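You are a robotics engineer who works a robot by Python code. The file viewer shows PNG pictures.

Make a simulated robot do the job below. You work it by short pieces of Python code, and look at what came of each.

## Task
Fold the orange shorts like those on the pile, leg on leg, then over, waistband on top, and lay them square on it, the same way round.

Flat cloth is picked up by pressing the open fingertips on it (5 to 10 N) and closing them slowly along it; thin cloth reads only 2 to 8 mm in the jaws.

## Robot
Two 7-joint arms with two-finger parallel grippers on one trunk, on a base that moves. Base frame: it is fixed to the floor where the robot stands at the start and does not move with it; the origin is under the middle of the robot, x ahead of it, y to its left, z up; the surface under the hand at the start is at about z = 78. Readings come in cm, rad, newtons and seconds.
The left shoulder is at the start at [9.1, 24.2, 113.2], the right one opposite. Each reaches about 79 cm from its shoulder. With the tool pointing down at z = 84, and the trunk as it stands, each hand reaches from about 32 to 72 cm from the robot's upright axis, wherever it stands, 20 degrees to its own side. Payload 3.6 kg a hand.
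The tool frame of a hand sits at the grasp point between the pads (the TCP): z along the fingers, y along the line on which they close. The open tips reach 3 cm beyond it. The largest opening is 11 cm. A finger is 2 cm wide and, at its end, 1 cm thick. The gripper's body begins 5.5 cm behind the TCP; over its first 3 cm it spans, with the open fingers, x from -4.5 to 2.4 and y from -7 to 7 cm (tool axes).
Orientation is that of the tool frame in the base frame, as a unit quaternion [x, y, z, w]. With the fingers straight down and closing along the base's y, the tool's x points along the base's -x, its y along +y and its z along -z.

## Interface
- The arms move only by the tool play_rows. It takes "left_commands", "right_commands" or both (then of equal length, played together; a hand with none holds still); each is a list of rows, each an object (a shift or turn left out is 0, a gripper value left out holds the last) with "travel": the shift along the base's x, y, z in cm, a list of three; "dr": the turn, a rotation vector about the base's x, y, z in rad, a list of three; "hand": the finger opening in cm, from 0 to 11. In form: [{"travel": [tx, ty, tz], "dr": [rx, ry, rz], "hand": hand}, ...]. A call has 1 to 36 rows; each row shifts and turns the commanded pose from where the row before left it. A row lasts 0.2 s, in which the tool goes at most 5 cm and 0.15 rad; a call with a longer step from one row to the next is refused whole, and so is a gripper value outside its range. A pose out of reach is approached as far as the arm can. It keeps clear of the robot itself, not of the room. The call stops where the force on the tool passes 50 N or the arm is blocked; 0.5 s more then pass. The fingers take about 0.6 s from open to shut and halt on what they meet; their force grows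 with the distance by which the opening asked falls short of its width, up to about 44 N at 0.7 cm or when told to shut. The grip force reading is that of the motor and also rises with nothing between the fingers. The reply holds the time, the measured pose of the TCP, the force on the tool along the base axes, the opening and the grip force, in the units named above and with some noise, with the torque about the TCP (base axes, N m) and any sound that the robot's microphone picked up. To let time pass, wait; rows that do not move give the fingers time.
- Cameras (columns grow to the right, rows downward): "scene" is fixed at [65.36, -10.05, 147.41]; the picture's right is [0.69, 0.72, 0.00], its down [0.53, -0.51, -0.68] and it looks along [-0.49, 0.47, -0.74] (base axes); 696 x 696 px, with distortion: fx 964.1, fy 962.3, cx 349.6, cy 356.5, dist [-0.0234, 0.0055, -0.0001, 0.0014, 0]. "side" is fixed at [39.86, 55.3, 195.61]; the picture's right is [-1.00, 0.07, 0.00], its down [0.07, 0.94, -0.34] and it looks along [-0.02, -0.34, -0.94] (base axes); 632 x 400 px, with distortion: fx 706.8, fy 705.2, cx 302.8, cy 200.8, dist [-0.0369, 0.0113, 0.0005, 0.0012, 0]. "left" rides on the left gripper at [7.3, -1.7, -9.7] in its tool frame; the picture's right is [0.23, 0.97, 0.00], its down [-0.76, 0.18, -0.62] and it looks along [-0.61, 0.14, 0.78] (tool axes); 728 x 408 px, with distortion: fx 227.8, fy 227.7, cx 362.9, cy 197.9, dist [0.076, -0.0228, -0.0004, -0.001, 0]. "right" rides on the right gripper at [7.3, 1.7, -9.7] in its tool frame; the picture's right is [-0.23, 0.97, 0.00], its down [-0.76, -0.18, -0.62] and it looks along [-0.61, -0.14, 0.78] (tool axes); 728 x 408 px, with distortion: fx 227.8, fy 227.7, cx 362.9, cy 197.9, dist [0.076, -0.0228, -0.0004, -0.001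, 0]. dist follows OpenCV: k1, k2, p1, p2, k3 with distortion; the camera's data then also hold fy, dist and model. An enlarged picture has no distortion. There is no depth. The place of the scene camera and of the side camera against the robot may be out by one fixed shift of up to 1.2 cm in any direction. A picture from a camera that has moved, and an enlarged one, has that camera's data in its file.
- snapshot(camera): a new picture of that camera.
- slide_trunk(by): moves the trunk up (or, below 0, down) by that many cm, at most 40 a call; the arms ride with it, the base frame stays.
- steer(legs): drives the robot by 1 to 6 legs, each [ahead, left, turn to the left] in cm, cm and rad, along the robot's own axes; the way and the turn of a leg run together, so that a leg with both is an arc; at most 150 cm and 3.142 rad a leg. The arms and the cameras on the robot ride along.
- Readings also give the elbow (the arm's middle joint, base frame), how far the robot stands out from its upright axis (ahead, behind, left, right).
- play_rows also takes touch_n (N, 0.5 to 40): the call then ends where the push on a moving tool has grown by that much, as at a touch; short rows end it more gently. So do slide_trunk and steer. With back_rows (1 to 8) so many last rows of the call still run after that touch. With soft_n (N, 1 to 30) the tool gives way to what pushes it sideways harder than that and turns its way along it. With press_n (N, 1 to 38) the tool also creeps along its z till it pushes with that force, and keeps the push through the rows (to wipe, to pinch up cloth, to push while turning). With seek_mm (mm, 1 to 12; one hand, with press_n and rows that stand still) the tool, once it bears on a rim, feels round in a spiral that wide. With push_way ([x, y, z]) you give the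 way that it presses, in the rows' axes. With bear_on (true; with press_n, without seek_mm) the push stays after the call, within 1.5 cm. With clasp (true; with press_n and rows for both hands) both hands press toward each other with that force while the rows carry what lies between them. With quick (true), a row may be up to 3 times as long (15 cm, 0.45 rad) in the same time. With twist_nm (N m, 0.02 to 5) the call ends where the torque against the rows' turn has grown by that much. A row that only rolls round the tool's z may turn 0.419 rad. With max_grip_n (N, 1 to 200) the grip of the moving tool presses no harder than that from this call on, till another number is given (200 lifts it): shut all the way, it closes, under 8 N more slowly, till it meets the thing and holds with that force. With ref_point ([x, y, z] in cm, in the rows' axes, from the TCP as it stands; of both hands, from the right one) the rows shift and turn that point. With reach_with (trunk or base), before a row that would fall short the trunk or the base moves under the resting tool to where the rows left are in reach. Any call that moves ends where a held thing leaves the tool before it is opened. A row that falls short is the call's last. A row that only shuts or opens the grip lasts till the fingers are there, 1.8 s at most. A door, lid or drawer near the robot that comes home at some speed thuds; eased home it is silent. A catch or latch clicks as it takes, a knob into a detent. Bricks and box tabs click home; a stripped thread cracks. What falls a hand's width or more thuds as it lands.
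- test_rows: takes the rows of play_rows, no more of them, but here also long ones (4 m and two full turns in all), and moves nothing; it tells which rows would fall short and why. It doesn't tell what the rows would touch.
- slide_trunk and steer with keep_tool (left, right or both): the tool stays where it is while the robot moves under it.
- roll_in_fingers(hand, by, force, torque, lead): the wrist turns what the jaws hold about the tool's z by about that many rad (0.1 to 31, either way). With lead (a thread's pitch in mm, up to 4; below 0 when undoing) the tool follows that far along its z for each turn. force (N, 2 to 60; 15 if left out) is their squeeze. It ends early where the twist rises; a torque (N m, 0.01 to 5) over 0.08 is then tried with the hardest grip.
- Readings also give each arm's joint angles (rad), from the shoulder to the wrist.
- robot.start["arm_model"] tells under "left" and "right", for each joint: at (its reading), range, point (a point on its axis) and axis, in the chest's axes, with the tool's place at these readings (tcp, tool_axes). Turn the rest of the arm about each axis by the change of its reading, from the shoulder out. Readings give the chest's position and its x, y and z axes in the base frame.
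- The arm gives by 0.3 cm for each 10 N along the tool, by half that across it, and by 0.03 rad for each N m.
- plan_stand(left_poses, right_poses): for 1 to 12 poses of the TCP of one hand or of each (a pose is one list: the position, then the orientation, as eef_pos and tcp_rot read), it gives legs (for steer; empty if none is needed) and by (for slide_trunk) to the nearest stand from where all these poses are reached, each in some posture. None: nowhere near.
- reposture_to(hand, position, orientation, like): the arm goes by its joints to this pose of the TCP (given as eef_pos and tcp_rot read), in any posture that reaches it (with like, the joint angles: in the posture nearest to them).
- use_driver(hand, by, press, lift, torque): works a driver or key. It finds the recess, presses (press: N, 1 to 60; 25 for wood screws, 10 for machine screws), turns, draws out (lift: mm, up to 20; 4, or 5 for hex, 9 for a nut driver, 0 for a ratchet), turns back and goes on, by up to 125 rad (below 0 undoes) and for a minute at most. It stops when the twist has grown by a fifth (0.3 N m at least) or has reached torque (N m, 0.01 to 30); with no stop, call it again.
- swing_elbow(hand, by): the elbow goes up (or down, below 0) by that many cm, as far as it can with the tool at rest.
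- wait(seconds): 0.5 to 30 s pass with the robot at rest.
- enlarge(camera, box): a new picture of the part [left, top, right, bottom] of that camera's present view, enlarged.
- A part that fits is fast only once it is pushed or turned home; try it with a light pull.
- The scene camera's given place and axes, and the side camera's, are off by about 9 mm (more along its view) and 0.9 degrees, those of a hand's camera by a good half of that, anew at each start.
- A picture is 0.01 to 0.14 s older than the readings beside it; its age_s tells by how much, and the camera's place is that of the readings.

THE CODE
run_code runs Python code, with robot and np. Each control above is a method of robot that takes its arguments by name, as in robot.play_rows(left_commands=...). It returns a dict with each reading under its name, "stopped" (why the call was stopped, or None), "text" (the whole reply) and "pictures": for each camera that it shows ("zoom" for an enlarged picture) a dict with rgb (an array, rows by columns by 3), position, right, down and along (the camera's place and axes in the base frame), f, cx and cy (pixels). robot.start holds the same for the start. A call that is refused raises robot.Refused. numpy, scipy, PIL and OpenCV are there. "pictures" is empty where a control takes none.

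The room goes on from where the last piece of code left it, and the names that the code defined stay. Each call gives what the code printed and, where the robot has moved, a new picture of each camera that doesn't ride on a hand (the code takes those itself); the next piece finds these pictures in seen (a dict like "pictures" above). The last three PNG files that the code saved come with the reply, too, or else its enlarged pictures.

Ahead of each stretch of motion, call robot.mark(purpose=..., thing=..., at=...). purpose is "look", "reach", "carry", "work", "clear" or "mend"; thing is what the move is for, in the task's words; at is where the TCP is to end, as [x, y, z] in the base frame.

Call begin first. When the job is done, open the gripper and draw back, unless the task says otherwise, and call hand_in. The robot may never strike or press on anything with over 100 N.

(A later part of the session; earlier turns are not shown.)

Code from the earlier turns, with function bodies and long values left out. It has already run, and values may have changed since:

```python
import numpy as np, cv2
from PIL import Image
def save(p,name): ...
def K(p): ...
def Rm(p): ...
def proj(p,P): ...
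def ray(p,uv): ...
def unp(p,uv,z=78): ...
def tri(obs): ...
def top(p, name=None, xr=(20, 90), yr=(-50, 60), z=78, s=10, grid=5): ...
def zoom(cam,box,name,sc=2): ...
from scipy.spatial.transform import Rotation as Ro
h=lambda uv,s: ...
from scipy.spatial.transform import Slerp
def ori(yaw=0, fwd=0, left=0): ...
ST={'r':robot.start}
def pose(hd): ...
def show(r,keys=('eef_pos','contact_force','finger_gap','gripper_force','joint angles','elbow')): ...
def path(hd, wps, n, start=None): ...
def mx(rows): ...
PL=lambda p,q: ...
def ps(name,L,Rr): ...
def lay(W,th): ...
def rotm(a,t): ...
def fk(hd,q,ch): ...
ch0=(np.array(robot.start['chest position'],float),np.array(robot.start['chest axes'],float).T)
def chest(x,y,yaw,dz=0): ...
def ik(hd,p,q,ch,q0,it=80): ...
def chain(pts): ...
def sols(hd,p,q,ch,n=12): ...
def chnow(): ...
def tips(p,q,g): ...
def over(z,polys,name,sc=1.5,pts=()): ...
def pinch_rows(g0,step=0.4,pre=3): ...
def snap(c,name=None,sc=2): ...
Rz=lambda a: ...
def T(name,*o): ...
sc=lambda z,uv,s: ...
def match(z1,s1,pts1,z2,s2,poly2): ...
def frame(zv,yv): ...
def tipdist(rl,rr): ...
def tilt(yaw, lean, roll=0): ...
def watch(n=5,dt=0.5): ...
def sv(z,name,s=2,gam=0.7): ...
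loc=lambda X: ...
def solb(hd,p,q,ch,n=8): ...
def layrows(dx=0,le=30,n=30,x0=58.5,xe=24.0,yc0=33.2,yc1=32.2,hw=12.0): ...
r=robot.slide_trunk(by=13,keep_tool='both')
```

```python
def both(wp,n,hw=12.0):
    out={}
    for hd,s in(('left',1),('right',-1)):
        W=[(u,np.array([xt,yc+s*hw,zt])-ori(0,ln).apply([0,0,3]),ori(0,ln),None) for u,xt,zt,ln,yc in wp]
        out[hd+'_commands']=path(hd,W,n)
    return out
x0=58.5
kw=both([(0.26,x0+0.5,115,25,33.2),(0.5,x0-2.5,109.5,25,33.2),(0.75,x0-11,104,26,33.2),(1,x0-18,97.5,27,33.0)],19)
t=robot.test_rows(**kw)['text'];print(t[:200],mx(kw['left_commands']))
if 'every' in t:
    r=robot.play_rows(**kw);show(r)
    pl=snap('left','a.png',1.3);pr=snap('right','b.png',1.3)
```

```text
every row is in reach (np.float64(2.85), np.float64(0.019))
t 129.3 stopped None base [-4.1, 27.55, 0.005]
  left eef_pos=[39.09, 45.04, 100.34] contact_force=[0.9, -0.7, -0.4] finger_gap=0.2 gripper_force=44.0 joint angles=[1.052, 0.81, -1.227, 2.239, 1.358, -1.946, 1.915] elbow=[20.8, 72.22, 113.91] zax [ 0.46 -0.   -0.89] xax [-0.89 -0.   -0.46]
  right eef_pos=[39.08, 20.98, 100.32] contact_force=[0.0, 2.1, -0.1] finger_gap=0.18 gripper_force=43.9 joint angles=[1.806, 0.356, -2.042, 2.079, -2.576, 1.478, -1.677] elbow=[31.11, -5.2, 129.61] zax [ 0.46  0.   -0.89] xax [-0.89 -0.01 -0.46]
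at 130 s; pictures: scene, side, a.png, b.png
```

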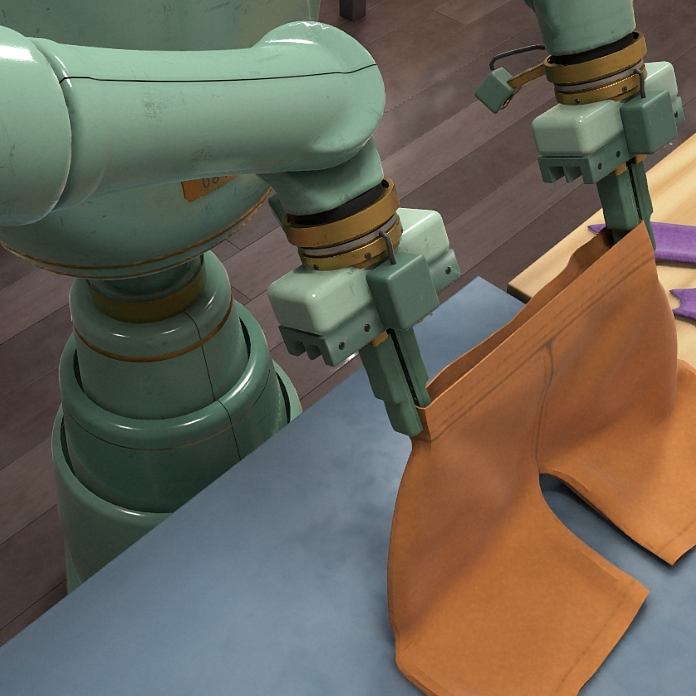

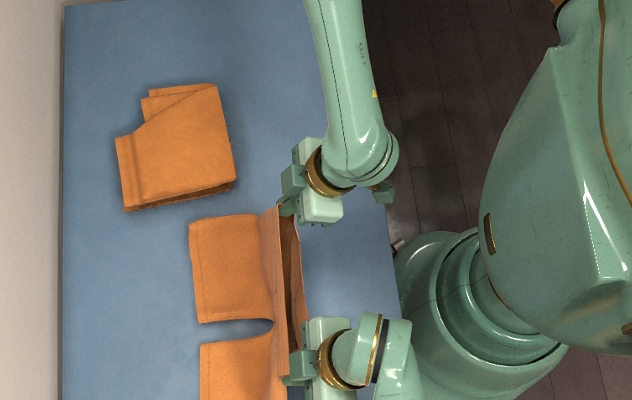

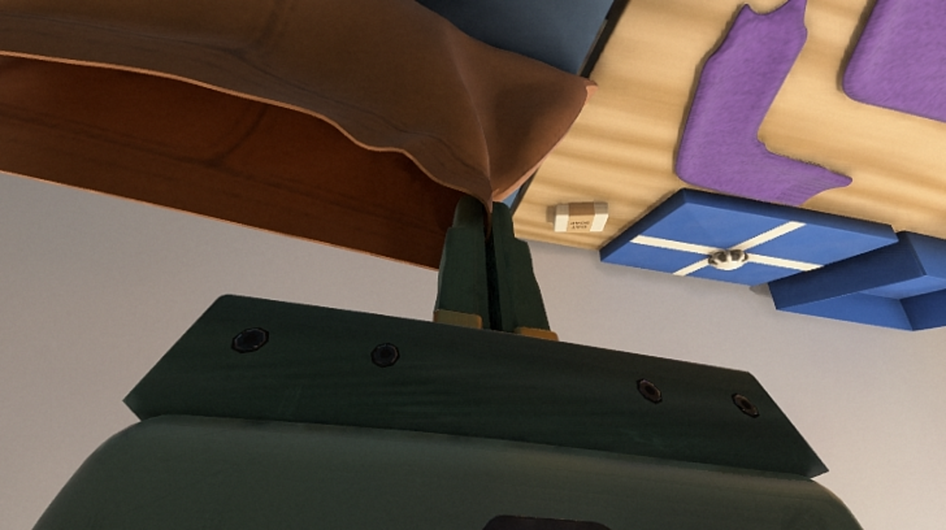

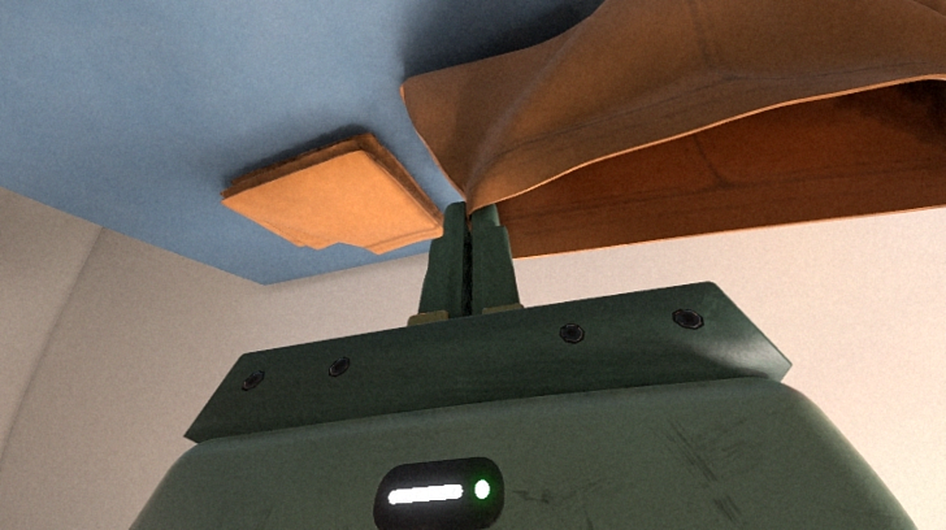

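```python
sd=snap('side');scn=snap('scene')
a=top(sd,None,xr=(18,72),yr=(5,60),z=78.4,s=12,grid=2);b=top(pl,None,xr=(18,72),yr=(5,60),z=78.4,s=12,grid=2)
Image.fromarray(np.hstack([a,b])).save('a.png')
a=top(scn,None,xr=(18,72),yr=(5,60),z=78.4,s=12,grid=2);b=top(pr,None,xr=(18,72),yr=(5,60),z=78.4,s=12,grid=2)
Image.fromarray(np.hstack([a,b])).save('b.png')
```

```text
at 130 s; pictures: a.png, b.png
```

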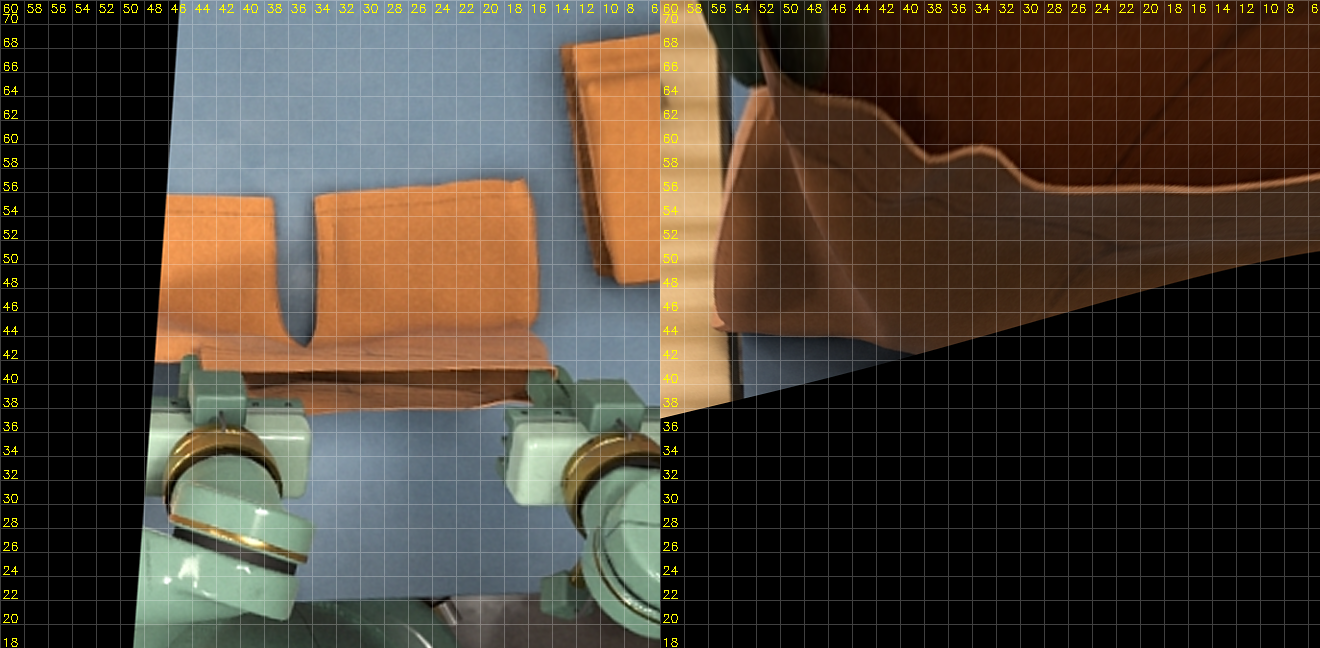

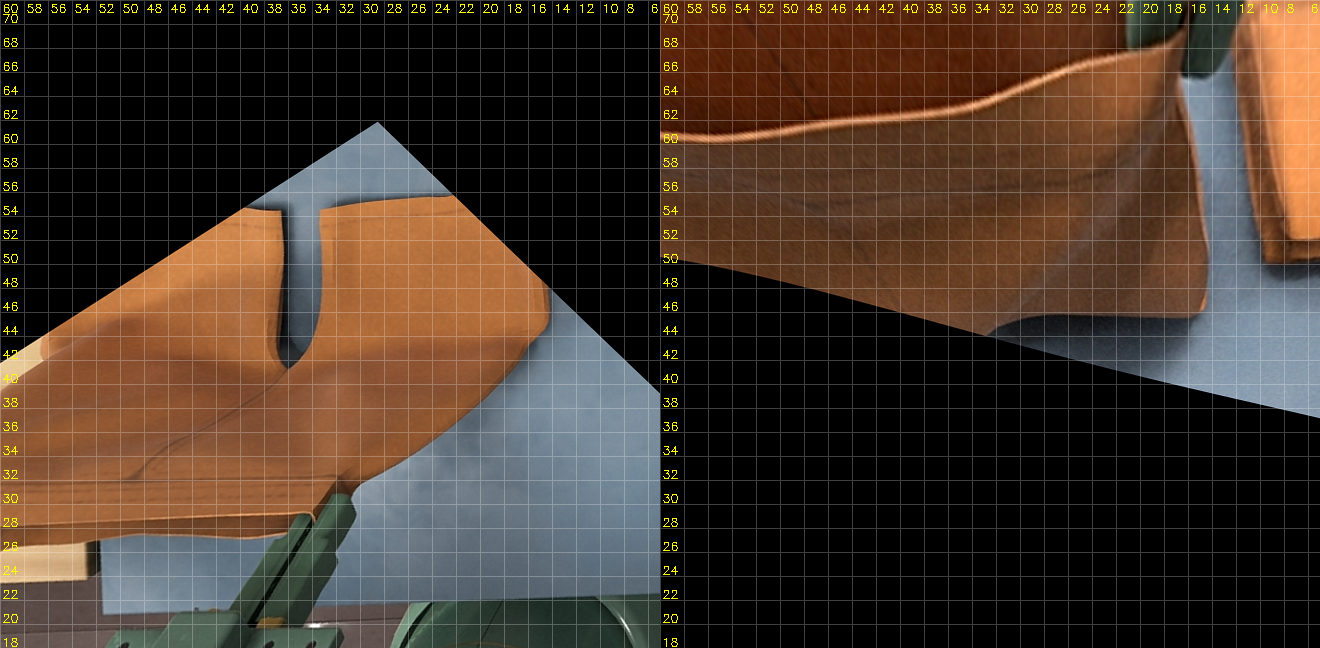

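```python
robot.mark(purpose='mend',thing='orange shorts (bring the left leg onto the table)',at=[52,41.5,112])
kw=both([(0.45,48,105,26,32.2),(0.75,52.5,109.2,25,30.5),(1,53.5,109.6,25,29.4)],10)
t=robot.test_rows(**kw)['text'];print(t[:200],mx(kw['left_commands']))
if 'every' in t:
    r=robot.play_rows(**kw);show(r)
    sd=snap('side');scn=snap('scene');pl=snap('left')
    a=top(sd,None,xr=(40,72),yr=(5,60),z=78.4,s=10,grid=2);b=top(scn,None,xr=(40,72),yr=(5,60),z=78.4,s=10,grid=2);c=top(pl,None,xr=(40,72),yr=(5,60),z=78.4,s=10,grid=2)
    Image.fromarray(np.hstack([a,b,c])).save('a.png')
```

```text
every row is in reach (np.float64(3.15), np.float64(0.007))
t 132.1 stopped None base [-4.1, 27.55, 0.005]
  left eef_pos=[52.26, 41.38, 112.21] contact_force=[0.5, -0.1, -0.7] finger_gap=0.2 gripper_force=43.9 joint angles=[1.419, 0.506, -1.145, 1.677, 1.695, -2.068, 1.71] elbow=[28.99, 64.4, 120.8] zax [ 0.42  0.   -0.91] xax [-0.91 -0.   -0.42]
  right eef_pos=[52.34, 17.39, 112.3] contact_force=[0.1, 1.7, -0.3] finger_gap=0.18 gripper_force=43.6 joint angles=[1.979, 0.419, -1.913, 1.623, -2.107, 1.41, -2.285] elbow=[29.48, -6.97, 134.9] zax [ 0.42  0.   -0.91] xax [-0.91  0.01 -0.42]
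at 132 s; pictures: scene, side, a.png
```

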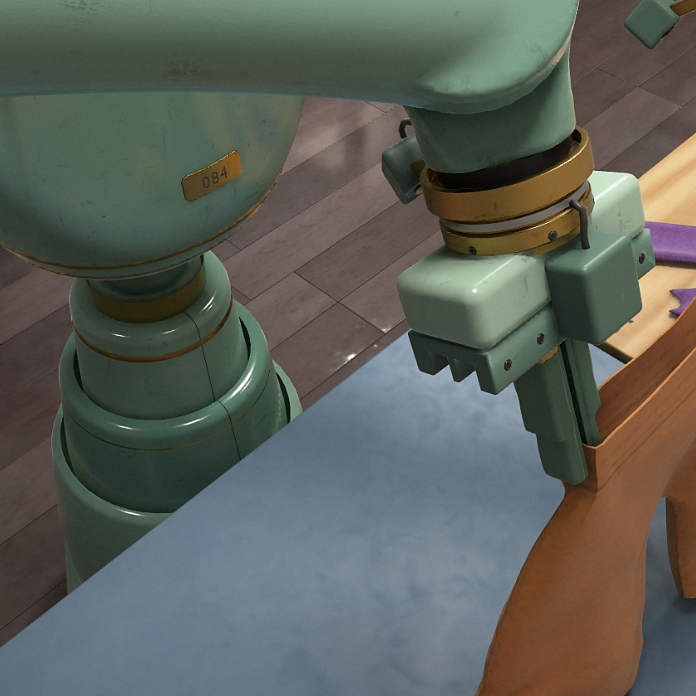

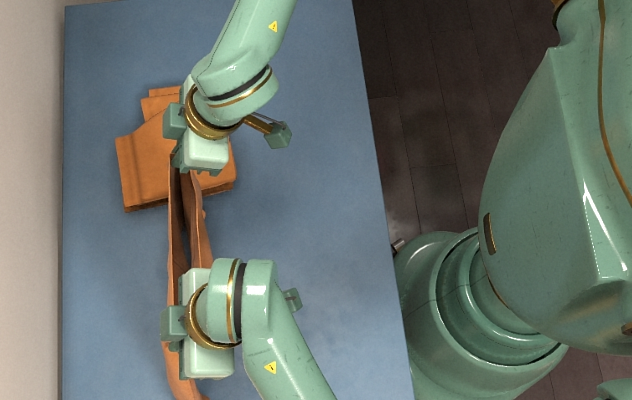

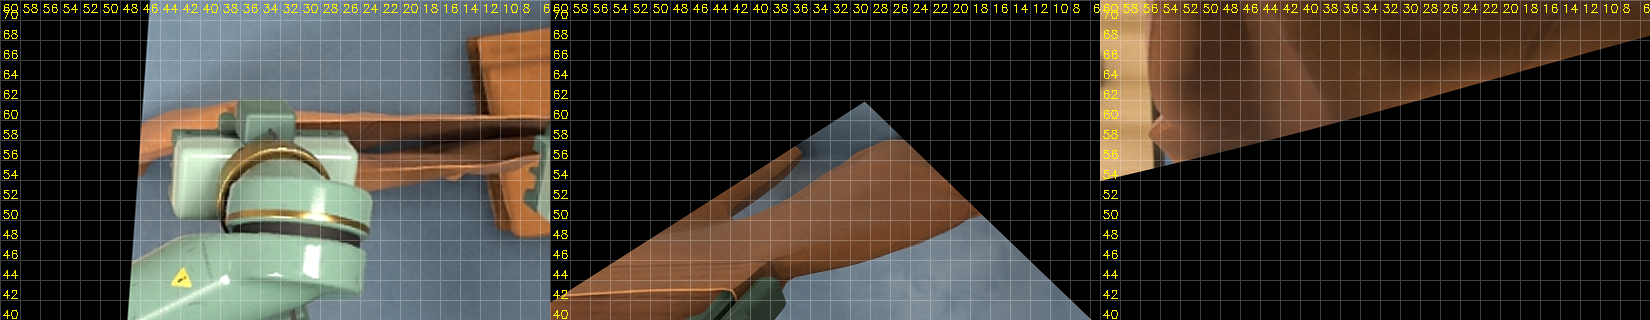

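```python
pr=snap('right');pl=snap('left')
a=cv2.resize(pr['rgb'][0:200,200:560],(720,400),interpolation=cv2.INTER_CUBIC);b=cv2.resize(pl['rgb'][0:200,200:560],(720,400),interpolation=cv2.INTER_CUBIC)
Image.fromarray(np.hstack([a,b])).save('a.png')
zb=zoom('scene',[470,450,696,696],'b.png',1.1)
```

```text
at 135 s; pictures: a.png, b.png
```

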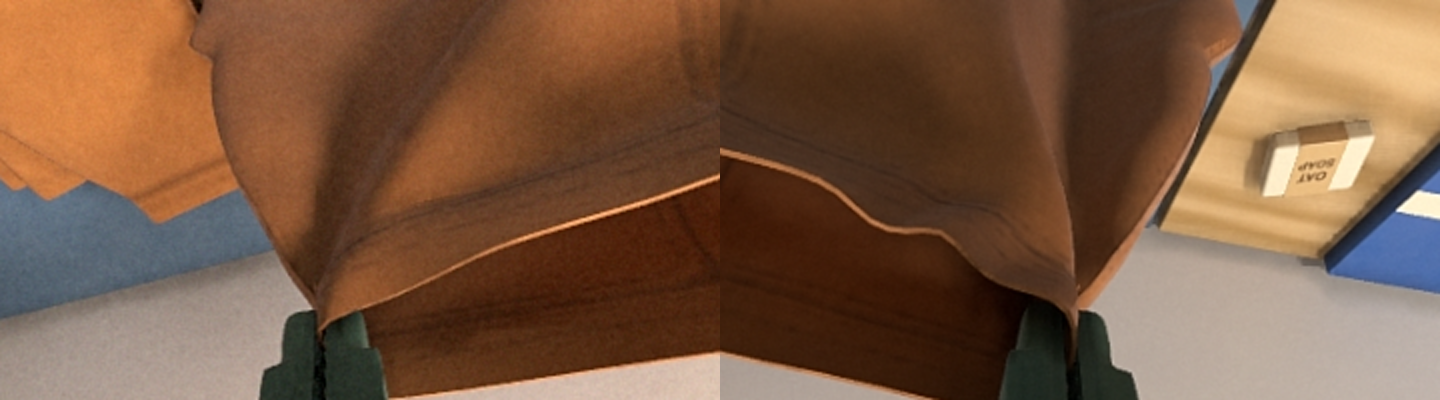

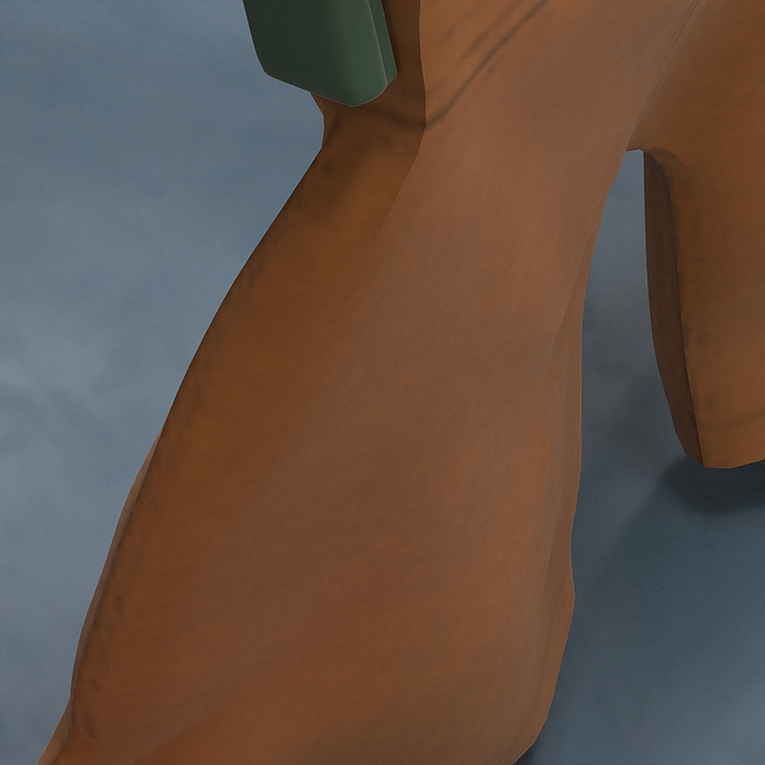

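```python
robot.mark(purpose='work',thing='orange shorts (lay them flat)',at=[20.5,43.2,81.3])
r=robot.swing_elbow(hand='right',by=-17);show(r)
def lay2(le,xe=22.0):
    return both([(0.2,46,104.5,26,29.7),(0.39,38.5,97.5,le,29.8),(0.57,32.3,90.5,le,30.2),(0.76,27,83.5,le,30.8),(0.91,xe+1.6,79.4,le,31.2),(1,xe,78.8,le,31.2)],22)
for le in (40,35,30,25,20):
    kw=lay2(le);t=robot.test_rows(**kw)['text'];print(le,t[:260].replace('\n',' '),mx(kw['left_commands']))
    if 'every' in t: break
```

```text
t 136.4 stopped None base [-4.1, 27.54, 0.005]
  left eef_pos=[52.22, 41.41, 112.24] contact_force=[0.6, 0.2, -0.4] finger_gap=0.2 gripper_force=43.8 joint angles=[1.415, 0.508, -1.143, 1.677, 1.691, -2.066, 1.71] elbow=[28.91, 64.39, 120.9] zax [ 0.42  0.   -0.91] xax [-0.91 -0.   -0.42]
  right eef_pos=[52.25, 17.42, 112.27] contact_force=[-0.5, 1.3, -0.3] finger_gap=0.18 gripper_force=43.8 joint angles=[1.48, 0.415, -1.23, 1.623, -2.808, 2.037, -2.728] elbow=[30.51, -6.9, 122.2] zax [ 0.42 -0.01 -0.91] xax [-0.91  0.   -0.42]
40 right hand would fall short: row 11, 12, 13, 14, 15, 16, 17, 18, 20 (row 11: joint 3, 5 at its end (1 is at the shoulder); short by 3.1 cm and 0.017 rad; the last pose is in reach with the trunk moved by 5.0 cm; with reach_with the robot looks for a place from (np.float64(3.22), np.float64(0.071))
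35 right hand would fall short: row 12, 13, 14, 15, 16, 17, 18, 20 (row 12: joint 3, 5 at its end (1 is at the shoulder); short by 2.0 cm and 0.0 rad; the last pose is in reach with the trunk moved by 5.0 cm; with reach_with the robot looks for a place from which (np.float64(3.13), np.float64(0.045))
30 right hand would fall short: row 14, 15, 16, 17, 18, 20 (row 14: joint 3, 5 at its end (1 is at the shoulder); short by 2.8 cm and 0.017 rad; the last pose is in reach with the trunk moved by 5.0 cm; with reach_with the robot looks for a place from which the r (np.float64(3.06), np.float64(0.02))
25 right hand would fall short: row 15, 16, 17, 18, 20 (row 15: joint 3, 5 at its end (1 is at the shoulder); short by 1.3 cm and 0.0 rad; the last pose is in reach with the trunk moved by 5.0 cm; with reach_with the robot looks for a place from which the rows ar (np.float64(2.99), np.float64(0.005))
20 right hand would fall short: row 17, 18, 20 (row 17: joint 3, 5 at its end (1 is at the shoulder); short by 0.7 cm and 0.0 rad; another posture of the arm reaches the last pose; with reach_with the robot looks for a place from which the rows are in reach) (np.float64(3.0), np.float64(0.03))
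at 136 s; pictures: scene, side
```

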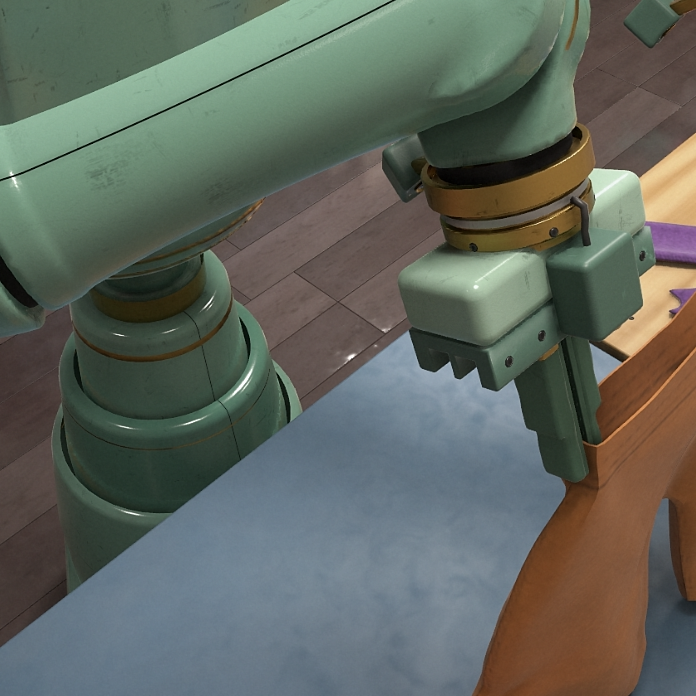

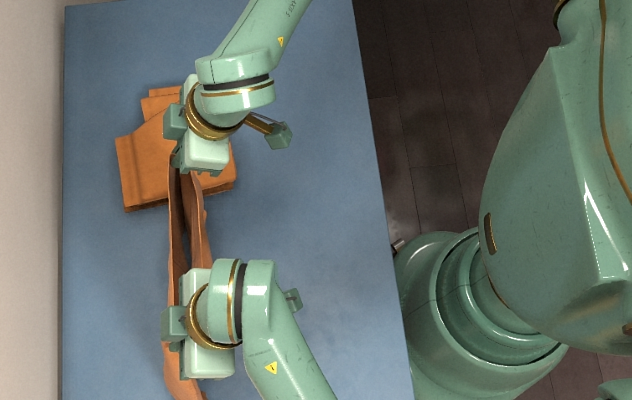

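```python
def lay3(le,inw,xe=22.0,n=22):
    wp=[(0.2,46,104.5,min(26,le+8),29.7,0.3),(0.39,38.5,97.5,le+3,29.8,0.6),(0.57,32.3,90.5,le,30.2,1),(0.76,27,83.5,le,30.8,1),(0.91,xe+1.6,79.4,le,31.2,1),(1,xe,78.7,le,31.2,1)]
    out={}
    for hd,s in(('left',1),('right',-1)):
        W=[]
        for u,xt,zt,ln,yc,k in wp:
            q=ori(0,ln,-s*inw*k);W.append((u,np.array([xt,yc+s*12,zt])-q.apply([0,0,2])-ori(0,ln).apply([0,0,1]),q,None))
        rows=path(hd,W,n)
        out[hd+'_commands']=rows
    return out
for le,inw in [(15,0),(10,0),(20,10),(25,10),(30,15),(25,20)]:
    kw=lay3(le,inw)
    ex=[{'travel':[-1.0,0,0.8]}]*4
    t=robot.test_rows(**{k:v+ex for k,v in kw.items()})['text'];print(le,inw,t[:160].replace('\n',' '))
```

```text
15 0 right hand would fall short: row 23, 26 (row 23: joint 3, 5 at its end (1 is at the shoulder); short by 1.3 cm and 0.017 rad; the last pose is in reach with the
10 0 right hand would fall short: row 26 (row 26: the arm would meet the robot's body; short by 1.2 cm and 0.0 rad; the last pose is in reach with the trunk moved by
20 10 right hand would fall short: row 14, 15, 16, 17, 18, 19, 21, 25 (row 14: joint 5 at its end (1 is at the shoulder); short by 2.2 cm and 0.0 rad; the last pose i
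25 10 right hand would fall short: row 12, 13, 14, 15, 16, 17, 18, 20, 24 (row 12: joint 5 at its end (1 is at the shoulder); short by 1.2 cm and 0.017 rad; the last 
30 15 right hand would fall short: row 10, 11, 12, 13, 14, 15, 16, 17, 18, 19, 21 (row 10: joint 5 at its end (1 is at the shoulder); short by 1.3 cm and 0.017 rad; t
25 20 right hand would fall short: row 11, 12, 13, 14, 15, 16, 17, 18, 19, 20, 21, 22, 24 (row 11: joint 5 at its end (1 is at the shoulder); short by 1.5 cm and 0.01
at 138 s; pictures: scene, side
```

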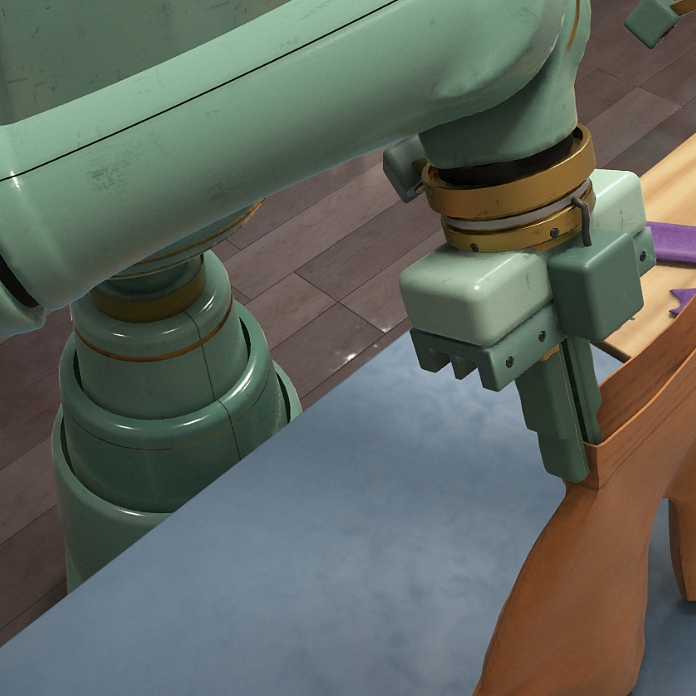

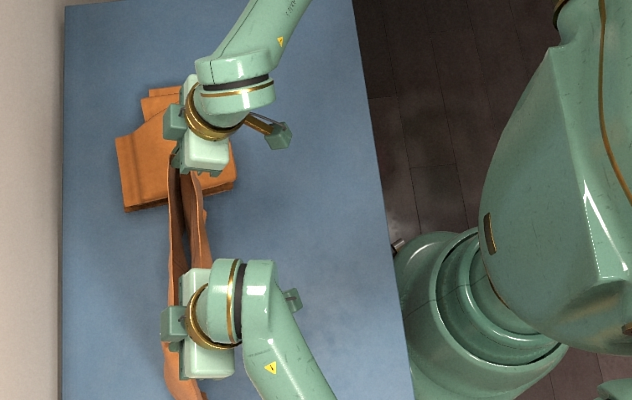

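```python
c1=chnow();b1=np.array(ST['r']['robot x, y, heading'])
def chest2(x,y,yaw,k=1.0):
    # k=1: trunk as now; k=0: as at the start
    pos=k*(c1[0]-[b1[0],b1[1],0])+(1-k)*(ch0[0]+[.17,0,0])
    Rr_=Slerp([0,1],Ro.from_matrix([ch0[1],c1[1]]))(k).as_matrix();Z=rotm(np.array([0,0,1.]),np.radians(yaw))
    return (Z@pos+[x,y,0],Z@Rr_)
sets={'lay1':(((20.5,43.2,81.3),ori(0,25)),((20.5,19.2,81.3),ori(0,25))),
'flip0':(((50,50.5,81),ori(0,15)),((23.5,43.5,81),ori(-180,0))),
'flip1':(((50,14,82),ori(0,20,-20)),((23.5,19,82),ori(-180,0,-15))),
'over0':(((21,29,81),ori(-90,25)),((21,20,81),ori(-270,25))),
'over1':(((55,29,83),ori(-90,0)),((55,20,83),ori(-270,0)))}
for st in [(-4,27.5,0,1),(-8,27.5,0,1),(-11,27.5,0,1),(-11,27.5,0,0.4),(-11,27.5,0,0),(-14,27.5,0,0)]:
    ch=chest2(*st);txt=''
    for nm,(pl_,pr_) in sets.items():
        a=solb('left',*pl_,ch,6);b=solb('right',*pr_,ch,6)
        txt+=f' | {nm} {len(a)} {len(b)}'
    print(st,txt)
for dx in (4,7):
  for le in (20,30):
    kw=both([(0.2,46+dx,104.5,26,29.7),(0.39,38.5+dx,97.5,le,29.8),(0.57,32.3+dx,90.5,le,30.2),(0.76,27+dx,83.5,le,30.8),(0.91,23.6+dx,79.4,le,31.2),(1,22+dx,78.8,le,31.2)],22)
    print(dx,le,robot.test_rows(**{k:v+ex for k,v in kw.items()})['text'][:150])
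```

```text
(-4, 27.5, 0, 1)  | lay1 6 0 | flip0 6 2 | flip1 6 4 | over0 6 0 | over1 0 0
(-8, 27.5, 0, 1)  | lay1 6 0 | flip0 6 2 | flip1 0 4 | over0 6 0 | over1 0 0
(-11, 27.5, 0, 1)  | lay1 6 0 | flip0 6 2 | flip1 0 4 | over0 6 0 | over1 0 0
(-11, 27.5, 0, 0.4)  | lay1 6 0 | flip0 6 3 | flip1 6 4 | over0 6 0 | over1 0 0
(-11, 27.5, 0, 0)  | lay1 0 6 | flip0 6 3 | flip1 6 4 | over0 6 5 | over1 0 1
(-14, 27.5, 0, 0)  | lay1 0 6 | flip0 6 3 | flip1 6 4 | over0 6 5 | over1 0 0
4 20 right hand would fall short: row 20, 23 (row 20: joint 3, 5 at its end (1 is at the shoulder); short by 0.8 cm and 0.0 rad; the last pose is in reach 
4 30 right hand would fall short: row 14, 15, 16, 17, 18, 20, 26 (row 14: joint 3, 5 at its end (1 is at the shoulder); short by 0.8 cm and 0.0 rad; the la
7 20 every row is in reach
7 30 right hand would fall short: row 15, 16, 17, 18, 20 (row 15: joint 3, 5 at its end (1 is at the shoulder); short by 1.0 cm and 0.0 rad; the last pose
at 138 s; pictures: scene, side
```

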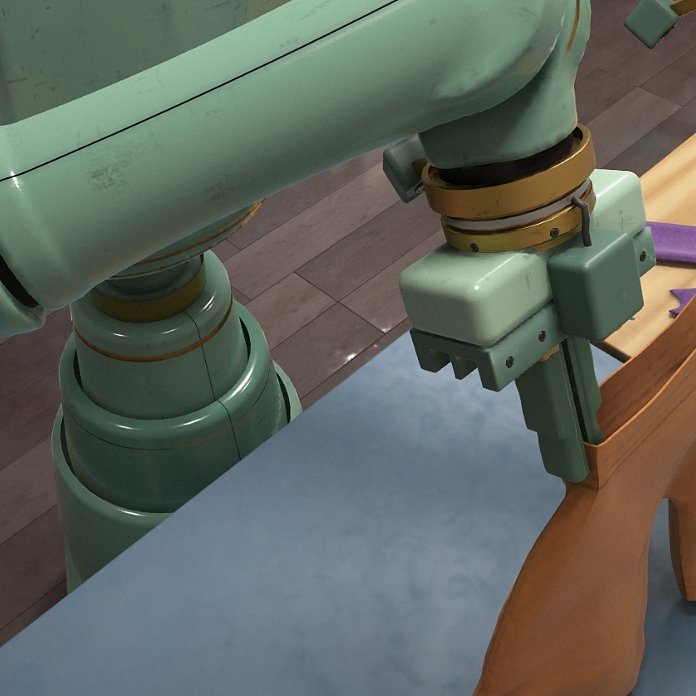

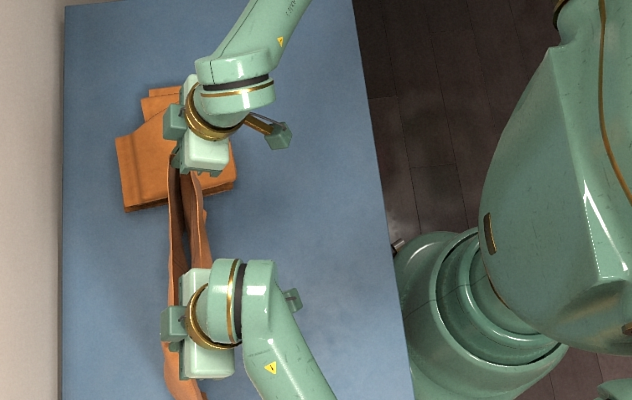

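```python
kw=both([(0.5,46,104.5,24,29.7),(1,38.5,97.5,20,29.8)],9)
t=robot.test_rows(**kw)['text'];print(t[:200],mx(kw['left_commands']))
if 'every' in t:
    r=robot.play_rows(**kw);show(r)
    r=robot.steer(legs=[[-7.5,0,0]],keep_tool='both');show(r)
    sd=snap('side');pl=snap('left')
    a=top(sd,None,xr=(30,66),yr=(5,60),z=78.4,s=12,grid=2);b=top(pl,None,xr=(30,66),yr=(5,60),z=78.4,s=12,grid=2)
    Image.fromarray(np.hstack([a,b])).save('a.png')
```

```text
every row is in reach (np.float64(2.63), np.float64(0.019))
t 140.9 stopped None base [-4.1, 27.55, 0.005]
  left eef_pos=[37.48, 41.75, 100.34] contact_force=[0.9, -1.2, -0.2] finger_gap=0.2 gripper_force=43.9 joint angles=[1.157, 0.705, -1.312, 2.199, 1.555, -2.04, 2.051] elbow=[23.7, 69.61, 114.78] zax [ 0.34 -0.   -0.94] xax [-0.94  0.   -0.34]
  right eef_pos=[37.58, 17.7, 100.26] contact_force=[0.2, 1.8, -0.3] finger_gap=0.18 gripper_force=43.7 joint angles=[1.536, 0.56, -1.731, 2.133, -2.672, 1.744, -2.032] elbow=[28.79, -10.9, 122.58] zax [ 0.34  0.01 -0.94] xax [-0.94  0.   -0.34]
t 143.1 stopped None base [-11.85, 27.18, 0.007]
  left eef_pos=[37.61, 41.79, 100.22] contact_force=[0.5, -0.6, -0.3] finger_gap=0.2 gripper_force=43.7 joint angles=[1.162, 0.616, -1.229, 1.908, 1.513, -1.946, 1.787] elbow=[17.71, 67.31, 114.5] zax [ 0.34 -0.   -0.94] xax [-0.94  0.   -0.34]
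  right eef_pos=[37.74, 17.76, 100.28] contact_force=[0.4, 1.2, -0.1] finger_gap=0.18 gripper_force=43.8 joint angles=[1.543, 0.508, -1.696, 1.84, -2.548, 1.62, -2.208] elbow=[22.21, -9.48, 122.8] zax [ 0.34  0.   -0.94] xax [-0.94  0.   -0.34]
at 143 s; pictures: scene, side, a.png
```

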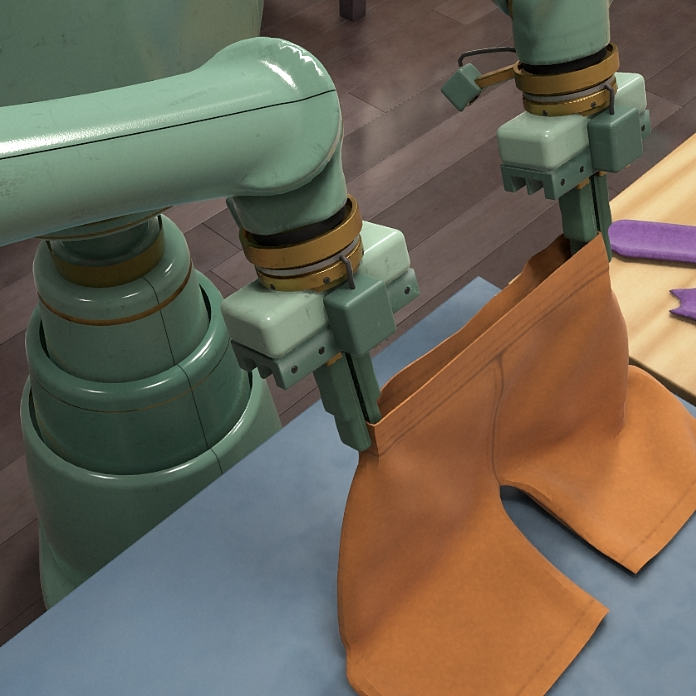

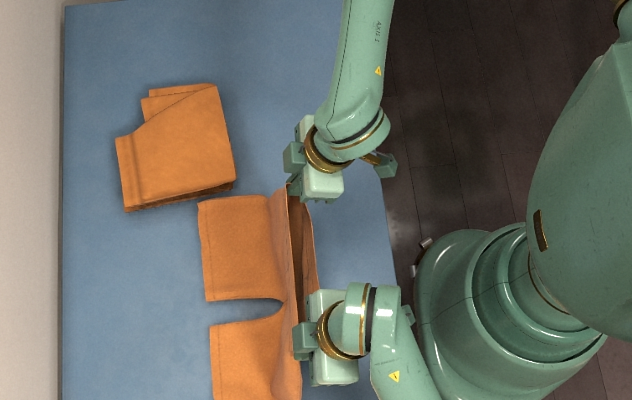

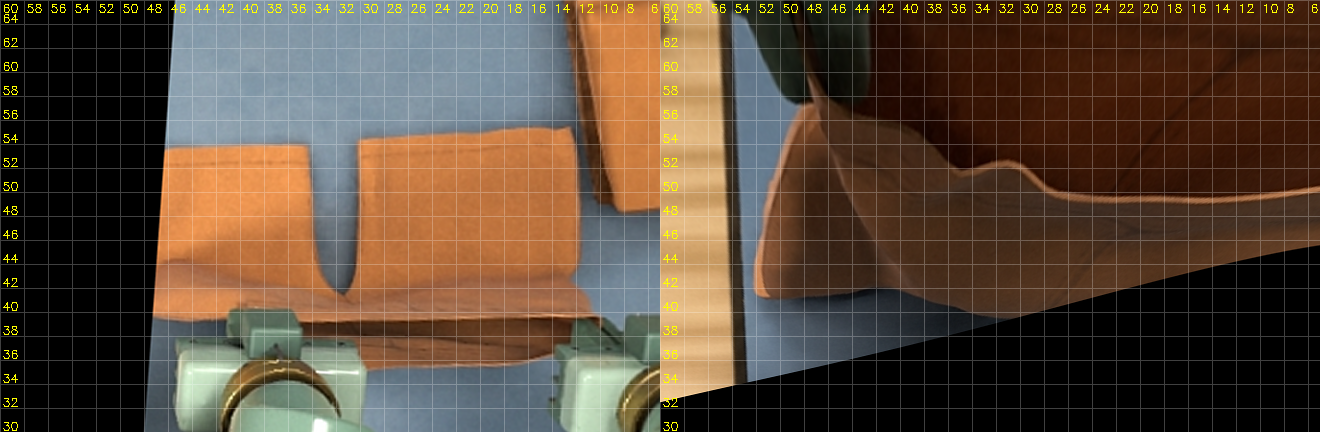

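```python
def lay4(le,n=14):
    out={}
    for hd,s in(('left',1),('right',-1)):
        W=[]
        for u,xt,zt,yc,k in [(0.3,32.3,90.5,30.1,0.3),(0.6,27,83.5,30.5,0.6),(0.85,23.2,79.4,30.7,1),(1,21.7,78.6,30.7,1)]:
            q=ori(0,le);W.append((u,np.array([xt-s*0.5*k,yc+s*12,zt])-q.apply([0,0,3]),q,None))
        out[hd+'_commands']=path(hd,W,n)
    return out
for le in (28,24,20,16):
    kw=lay4(le);t=robot.test_rows(**{k:v+ex for k,v in kw.items()})['text'];print(le,t[:160])
    if 'every' in t:
        r=robot.play_rows(**kw);show(r)
        za=zoom('scene',[90,290,690,696],'a.png',1.8)
        break
```

```text
28 right hand would fall short: row 9, 10, 11, 13 (row 9: joint 3, 5 at its end (1 is at the shoulder); short by 2.0 cm and 0.0 rad; another posture of the arm rea
24 right hand would fall short: row 11, 13, 17 (row 11: joint 3, 5 at its end (1 is at the shoulder); short by 0.9 cm and 0.017 rad; another posture of the arm rea
20 right hand would fall short: row 18 (row 18: joint 3, 5 at its end (1 is at the shoulder); short by 0.7 cm and 0.017 rad; another posture of the arm reaches the
16 every row is in reach
t 146.5 stopped None base [-11.83, 27.18, 0.007]
  left eef_pos=[20.3, 42.68, 81.57] contact_force=[1.4, -0.9, 2.1] finger_gap=0.2 gripper_force=44.1 joint angles=[0.67, 0.733, -1.463, 2.089, 0.88, -1.669, 1.915] elbow=[7.61, 70.2, 105.59] zax [ 0.28 -0.   -0.96] xax [-0.96  0.   -0.28]
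  right eef_pos=[21.34, 18.76, 81.85] contact_force=[0.9, 2.1, 8.3] finger_gap=0.18 gripper_force=43.5 joint angles=[1.396, 0.304, -2.274, 1.979, -2.871, 1.342, -1.422] elbow=[22.61, -4.09, 116.81] zax [ 0.28  0.01 -0.96] xax [-0.96  0.   -0.28]
at 146 s; pictures: scene, side, a.png
```

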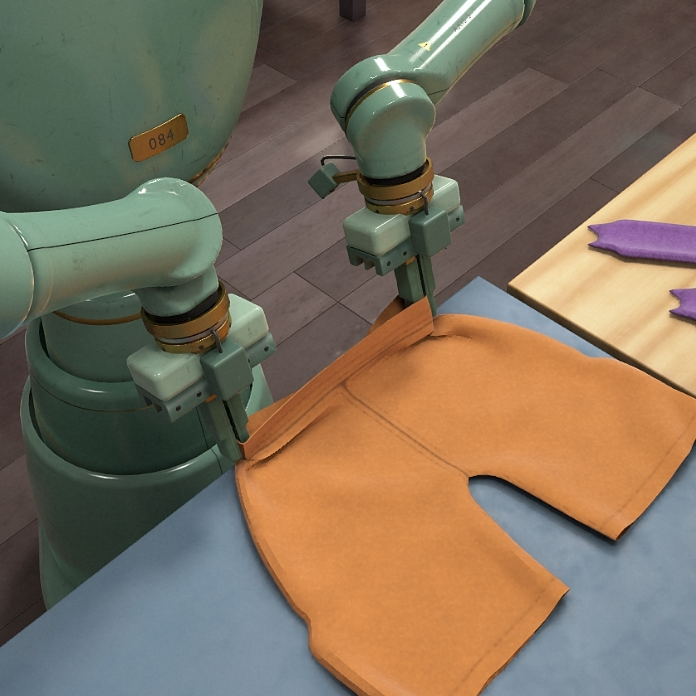

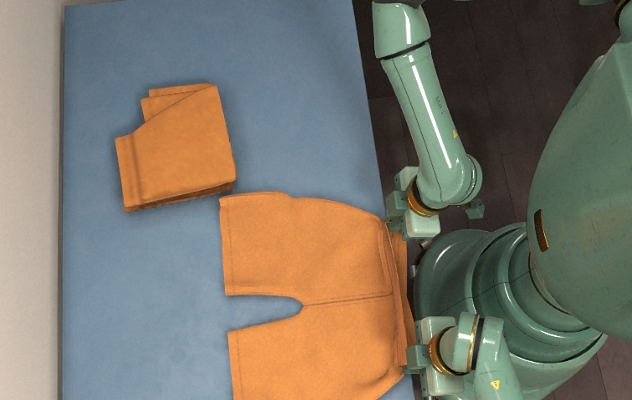

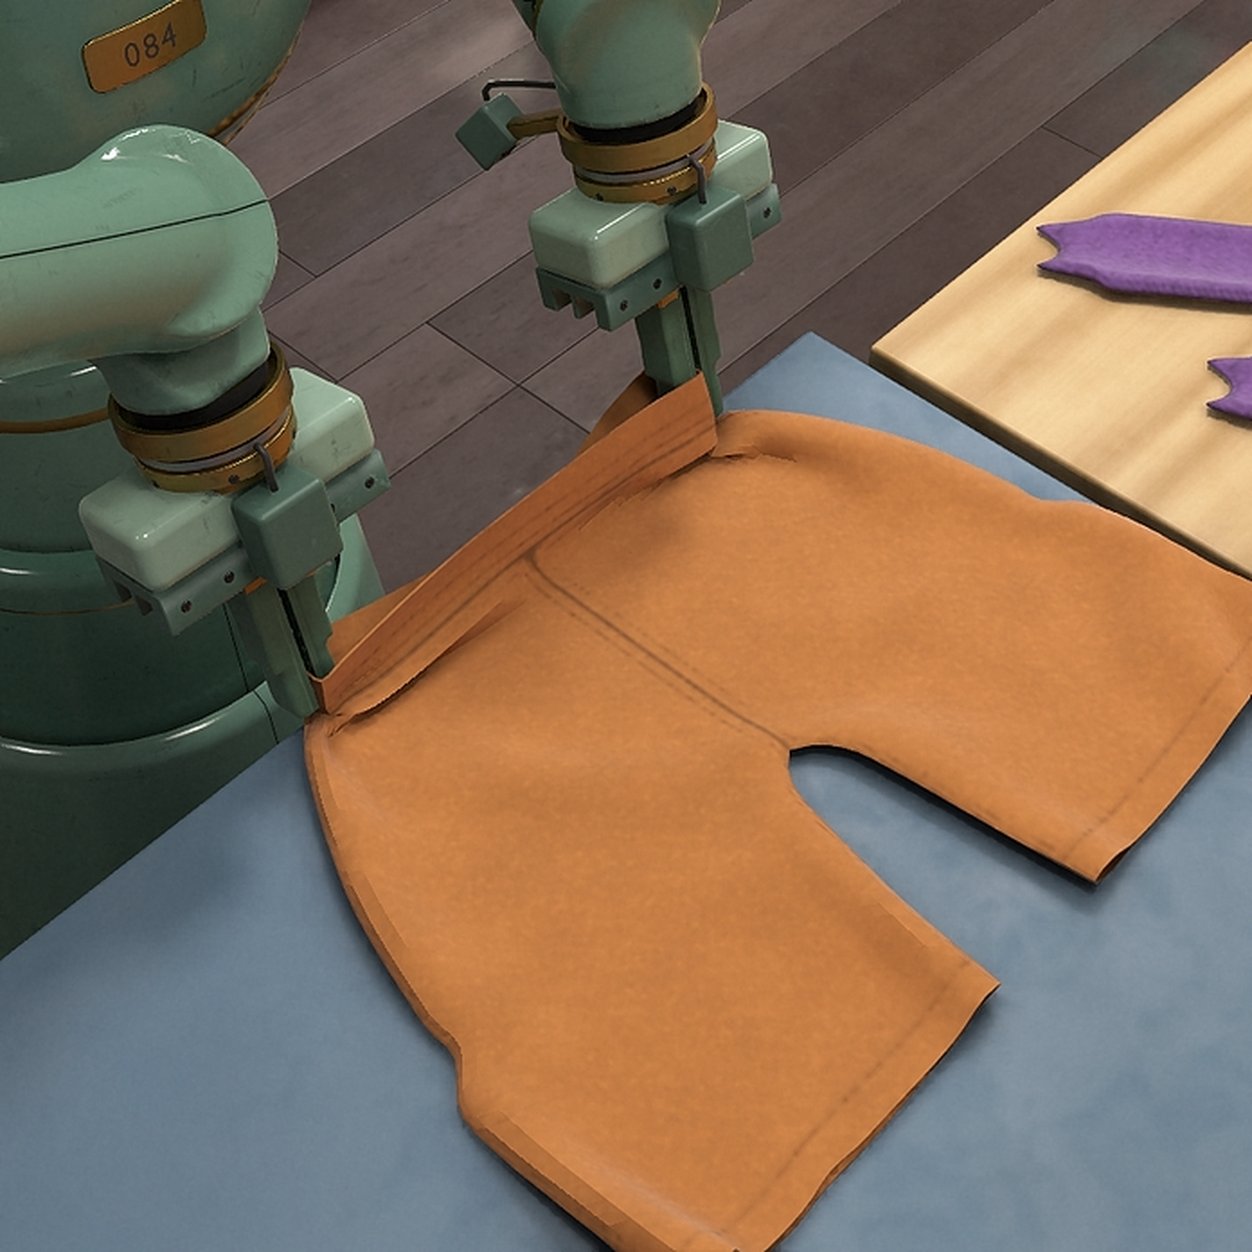

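```python
robot.mark(purpose='clear',thing='orange shorts (waistband)',at=[19,42.7,88])
rel=[{'travel':[0,0,0.3],'hand':0.9},{'hand':1.5},{'travel':[-0.6,0,0.4]},{'travel':[-0.8,0,0.8]},{'travel':[-0.7,0,1.2]},{'travel':[-0.3,0,1.6]},{'travel':[0,0,1.8]},{'travel':[0.3,0,1.6]}]
t=robot.test_rows(left_commands=rel,right_commands=rel)['text'];print(t[:300])
r=robot.play_rows(left_commands=rel,right_commands=rel);show(r)
sd=snap('side');scn=snap('scene');pl=snap('left');pr=snap('right')
a=top(sd,None,xr=(14,58),yr=(6,56),z=78.4,s=15,grid=2);b=top(scn,None,xr=(14,58),yr=(6,56),z=78.4,s=15,grid=2)
Image.fromarray(np.hstack([a,b])).save('a.png')
a=top(pl,None,xr=(14,58),yr=(6,56),z=78.4,s=15,grid=2);b=top(pr,None,xr=(14,58),yr=(6,56),z=78.4,s=15,grid=2)
Image.fromarray(np.hstack([a,b])).save('b.png')
```

```text
every row is in reach
t 148.9 stopped None base [-11.84, 27.18, 0.007]
  left eef_pos=[18.22, 42.77, 89.19] contact_force=[0.3, 0.9, 0.4] finger_gap=1.52 gripper_force=0.0 joint angles=[0.721, 0.778, -1.398, 2.354, 1.127, -1.986, 2.108] elbow=[8.21, 71.29, 107.22] zax [ 0.28 -0.   -0.96] xax [-0.96  0.   -0.28]
  right eef_pos=[19.2, 18.74, 89.25] contact_force=[-0.5, -0.2, -0.3] finger_gap=1.52 gripper_force=0.1 joint angles=[1.595, 0.297, -2.267, 2.227, -2.777, 1.443, -1.356] elbow=[24.0, -3.81, 122.69] zax [ 0.28  0.   -0.96] xax [-0.96 -0.   -0.28]
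at 149 s; pictures: scene, side, a.png, b.png
```

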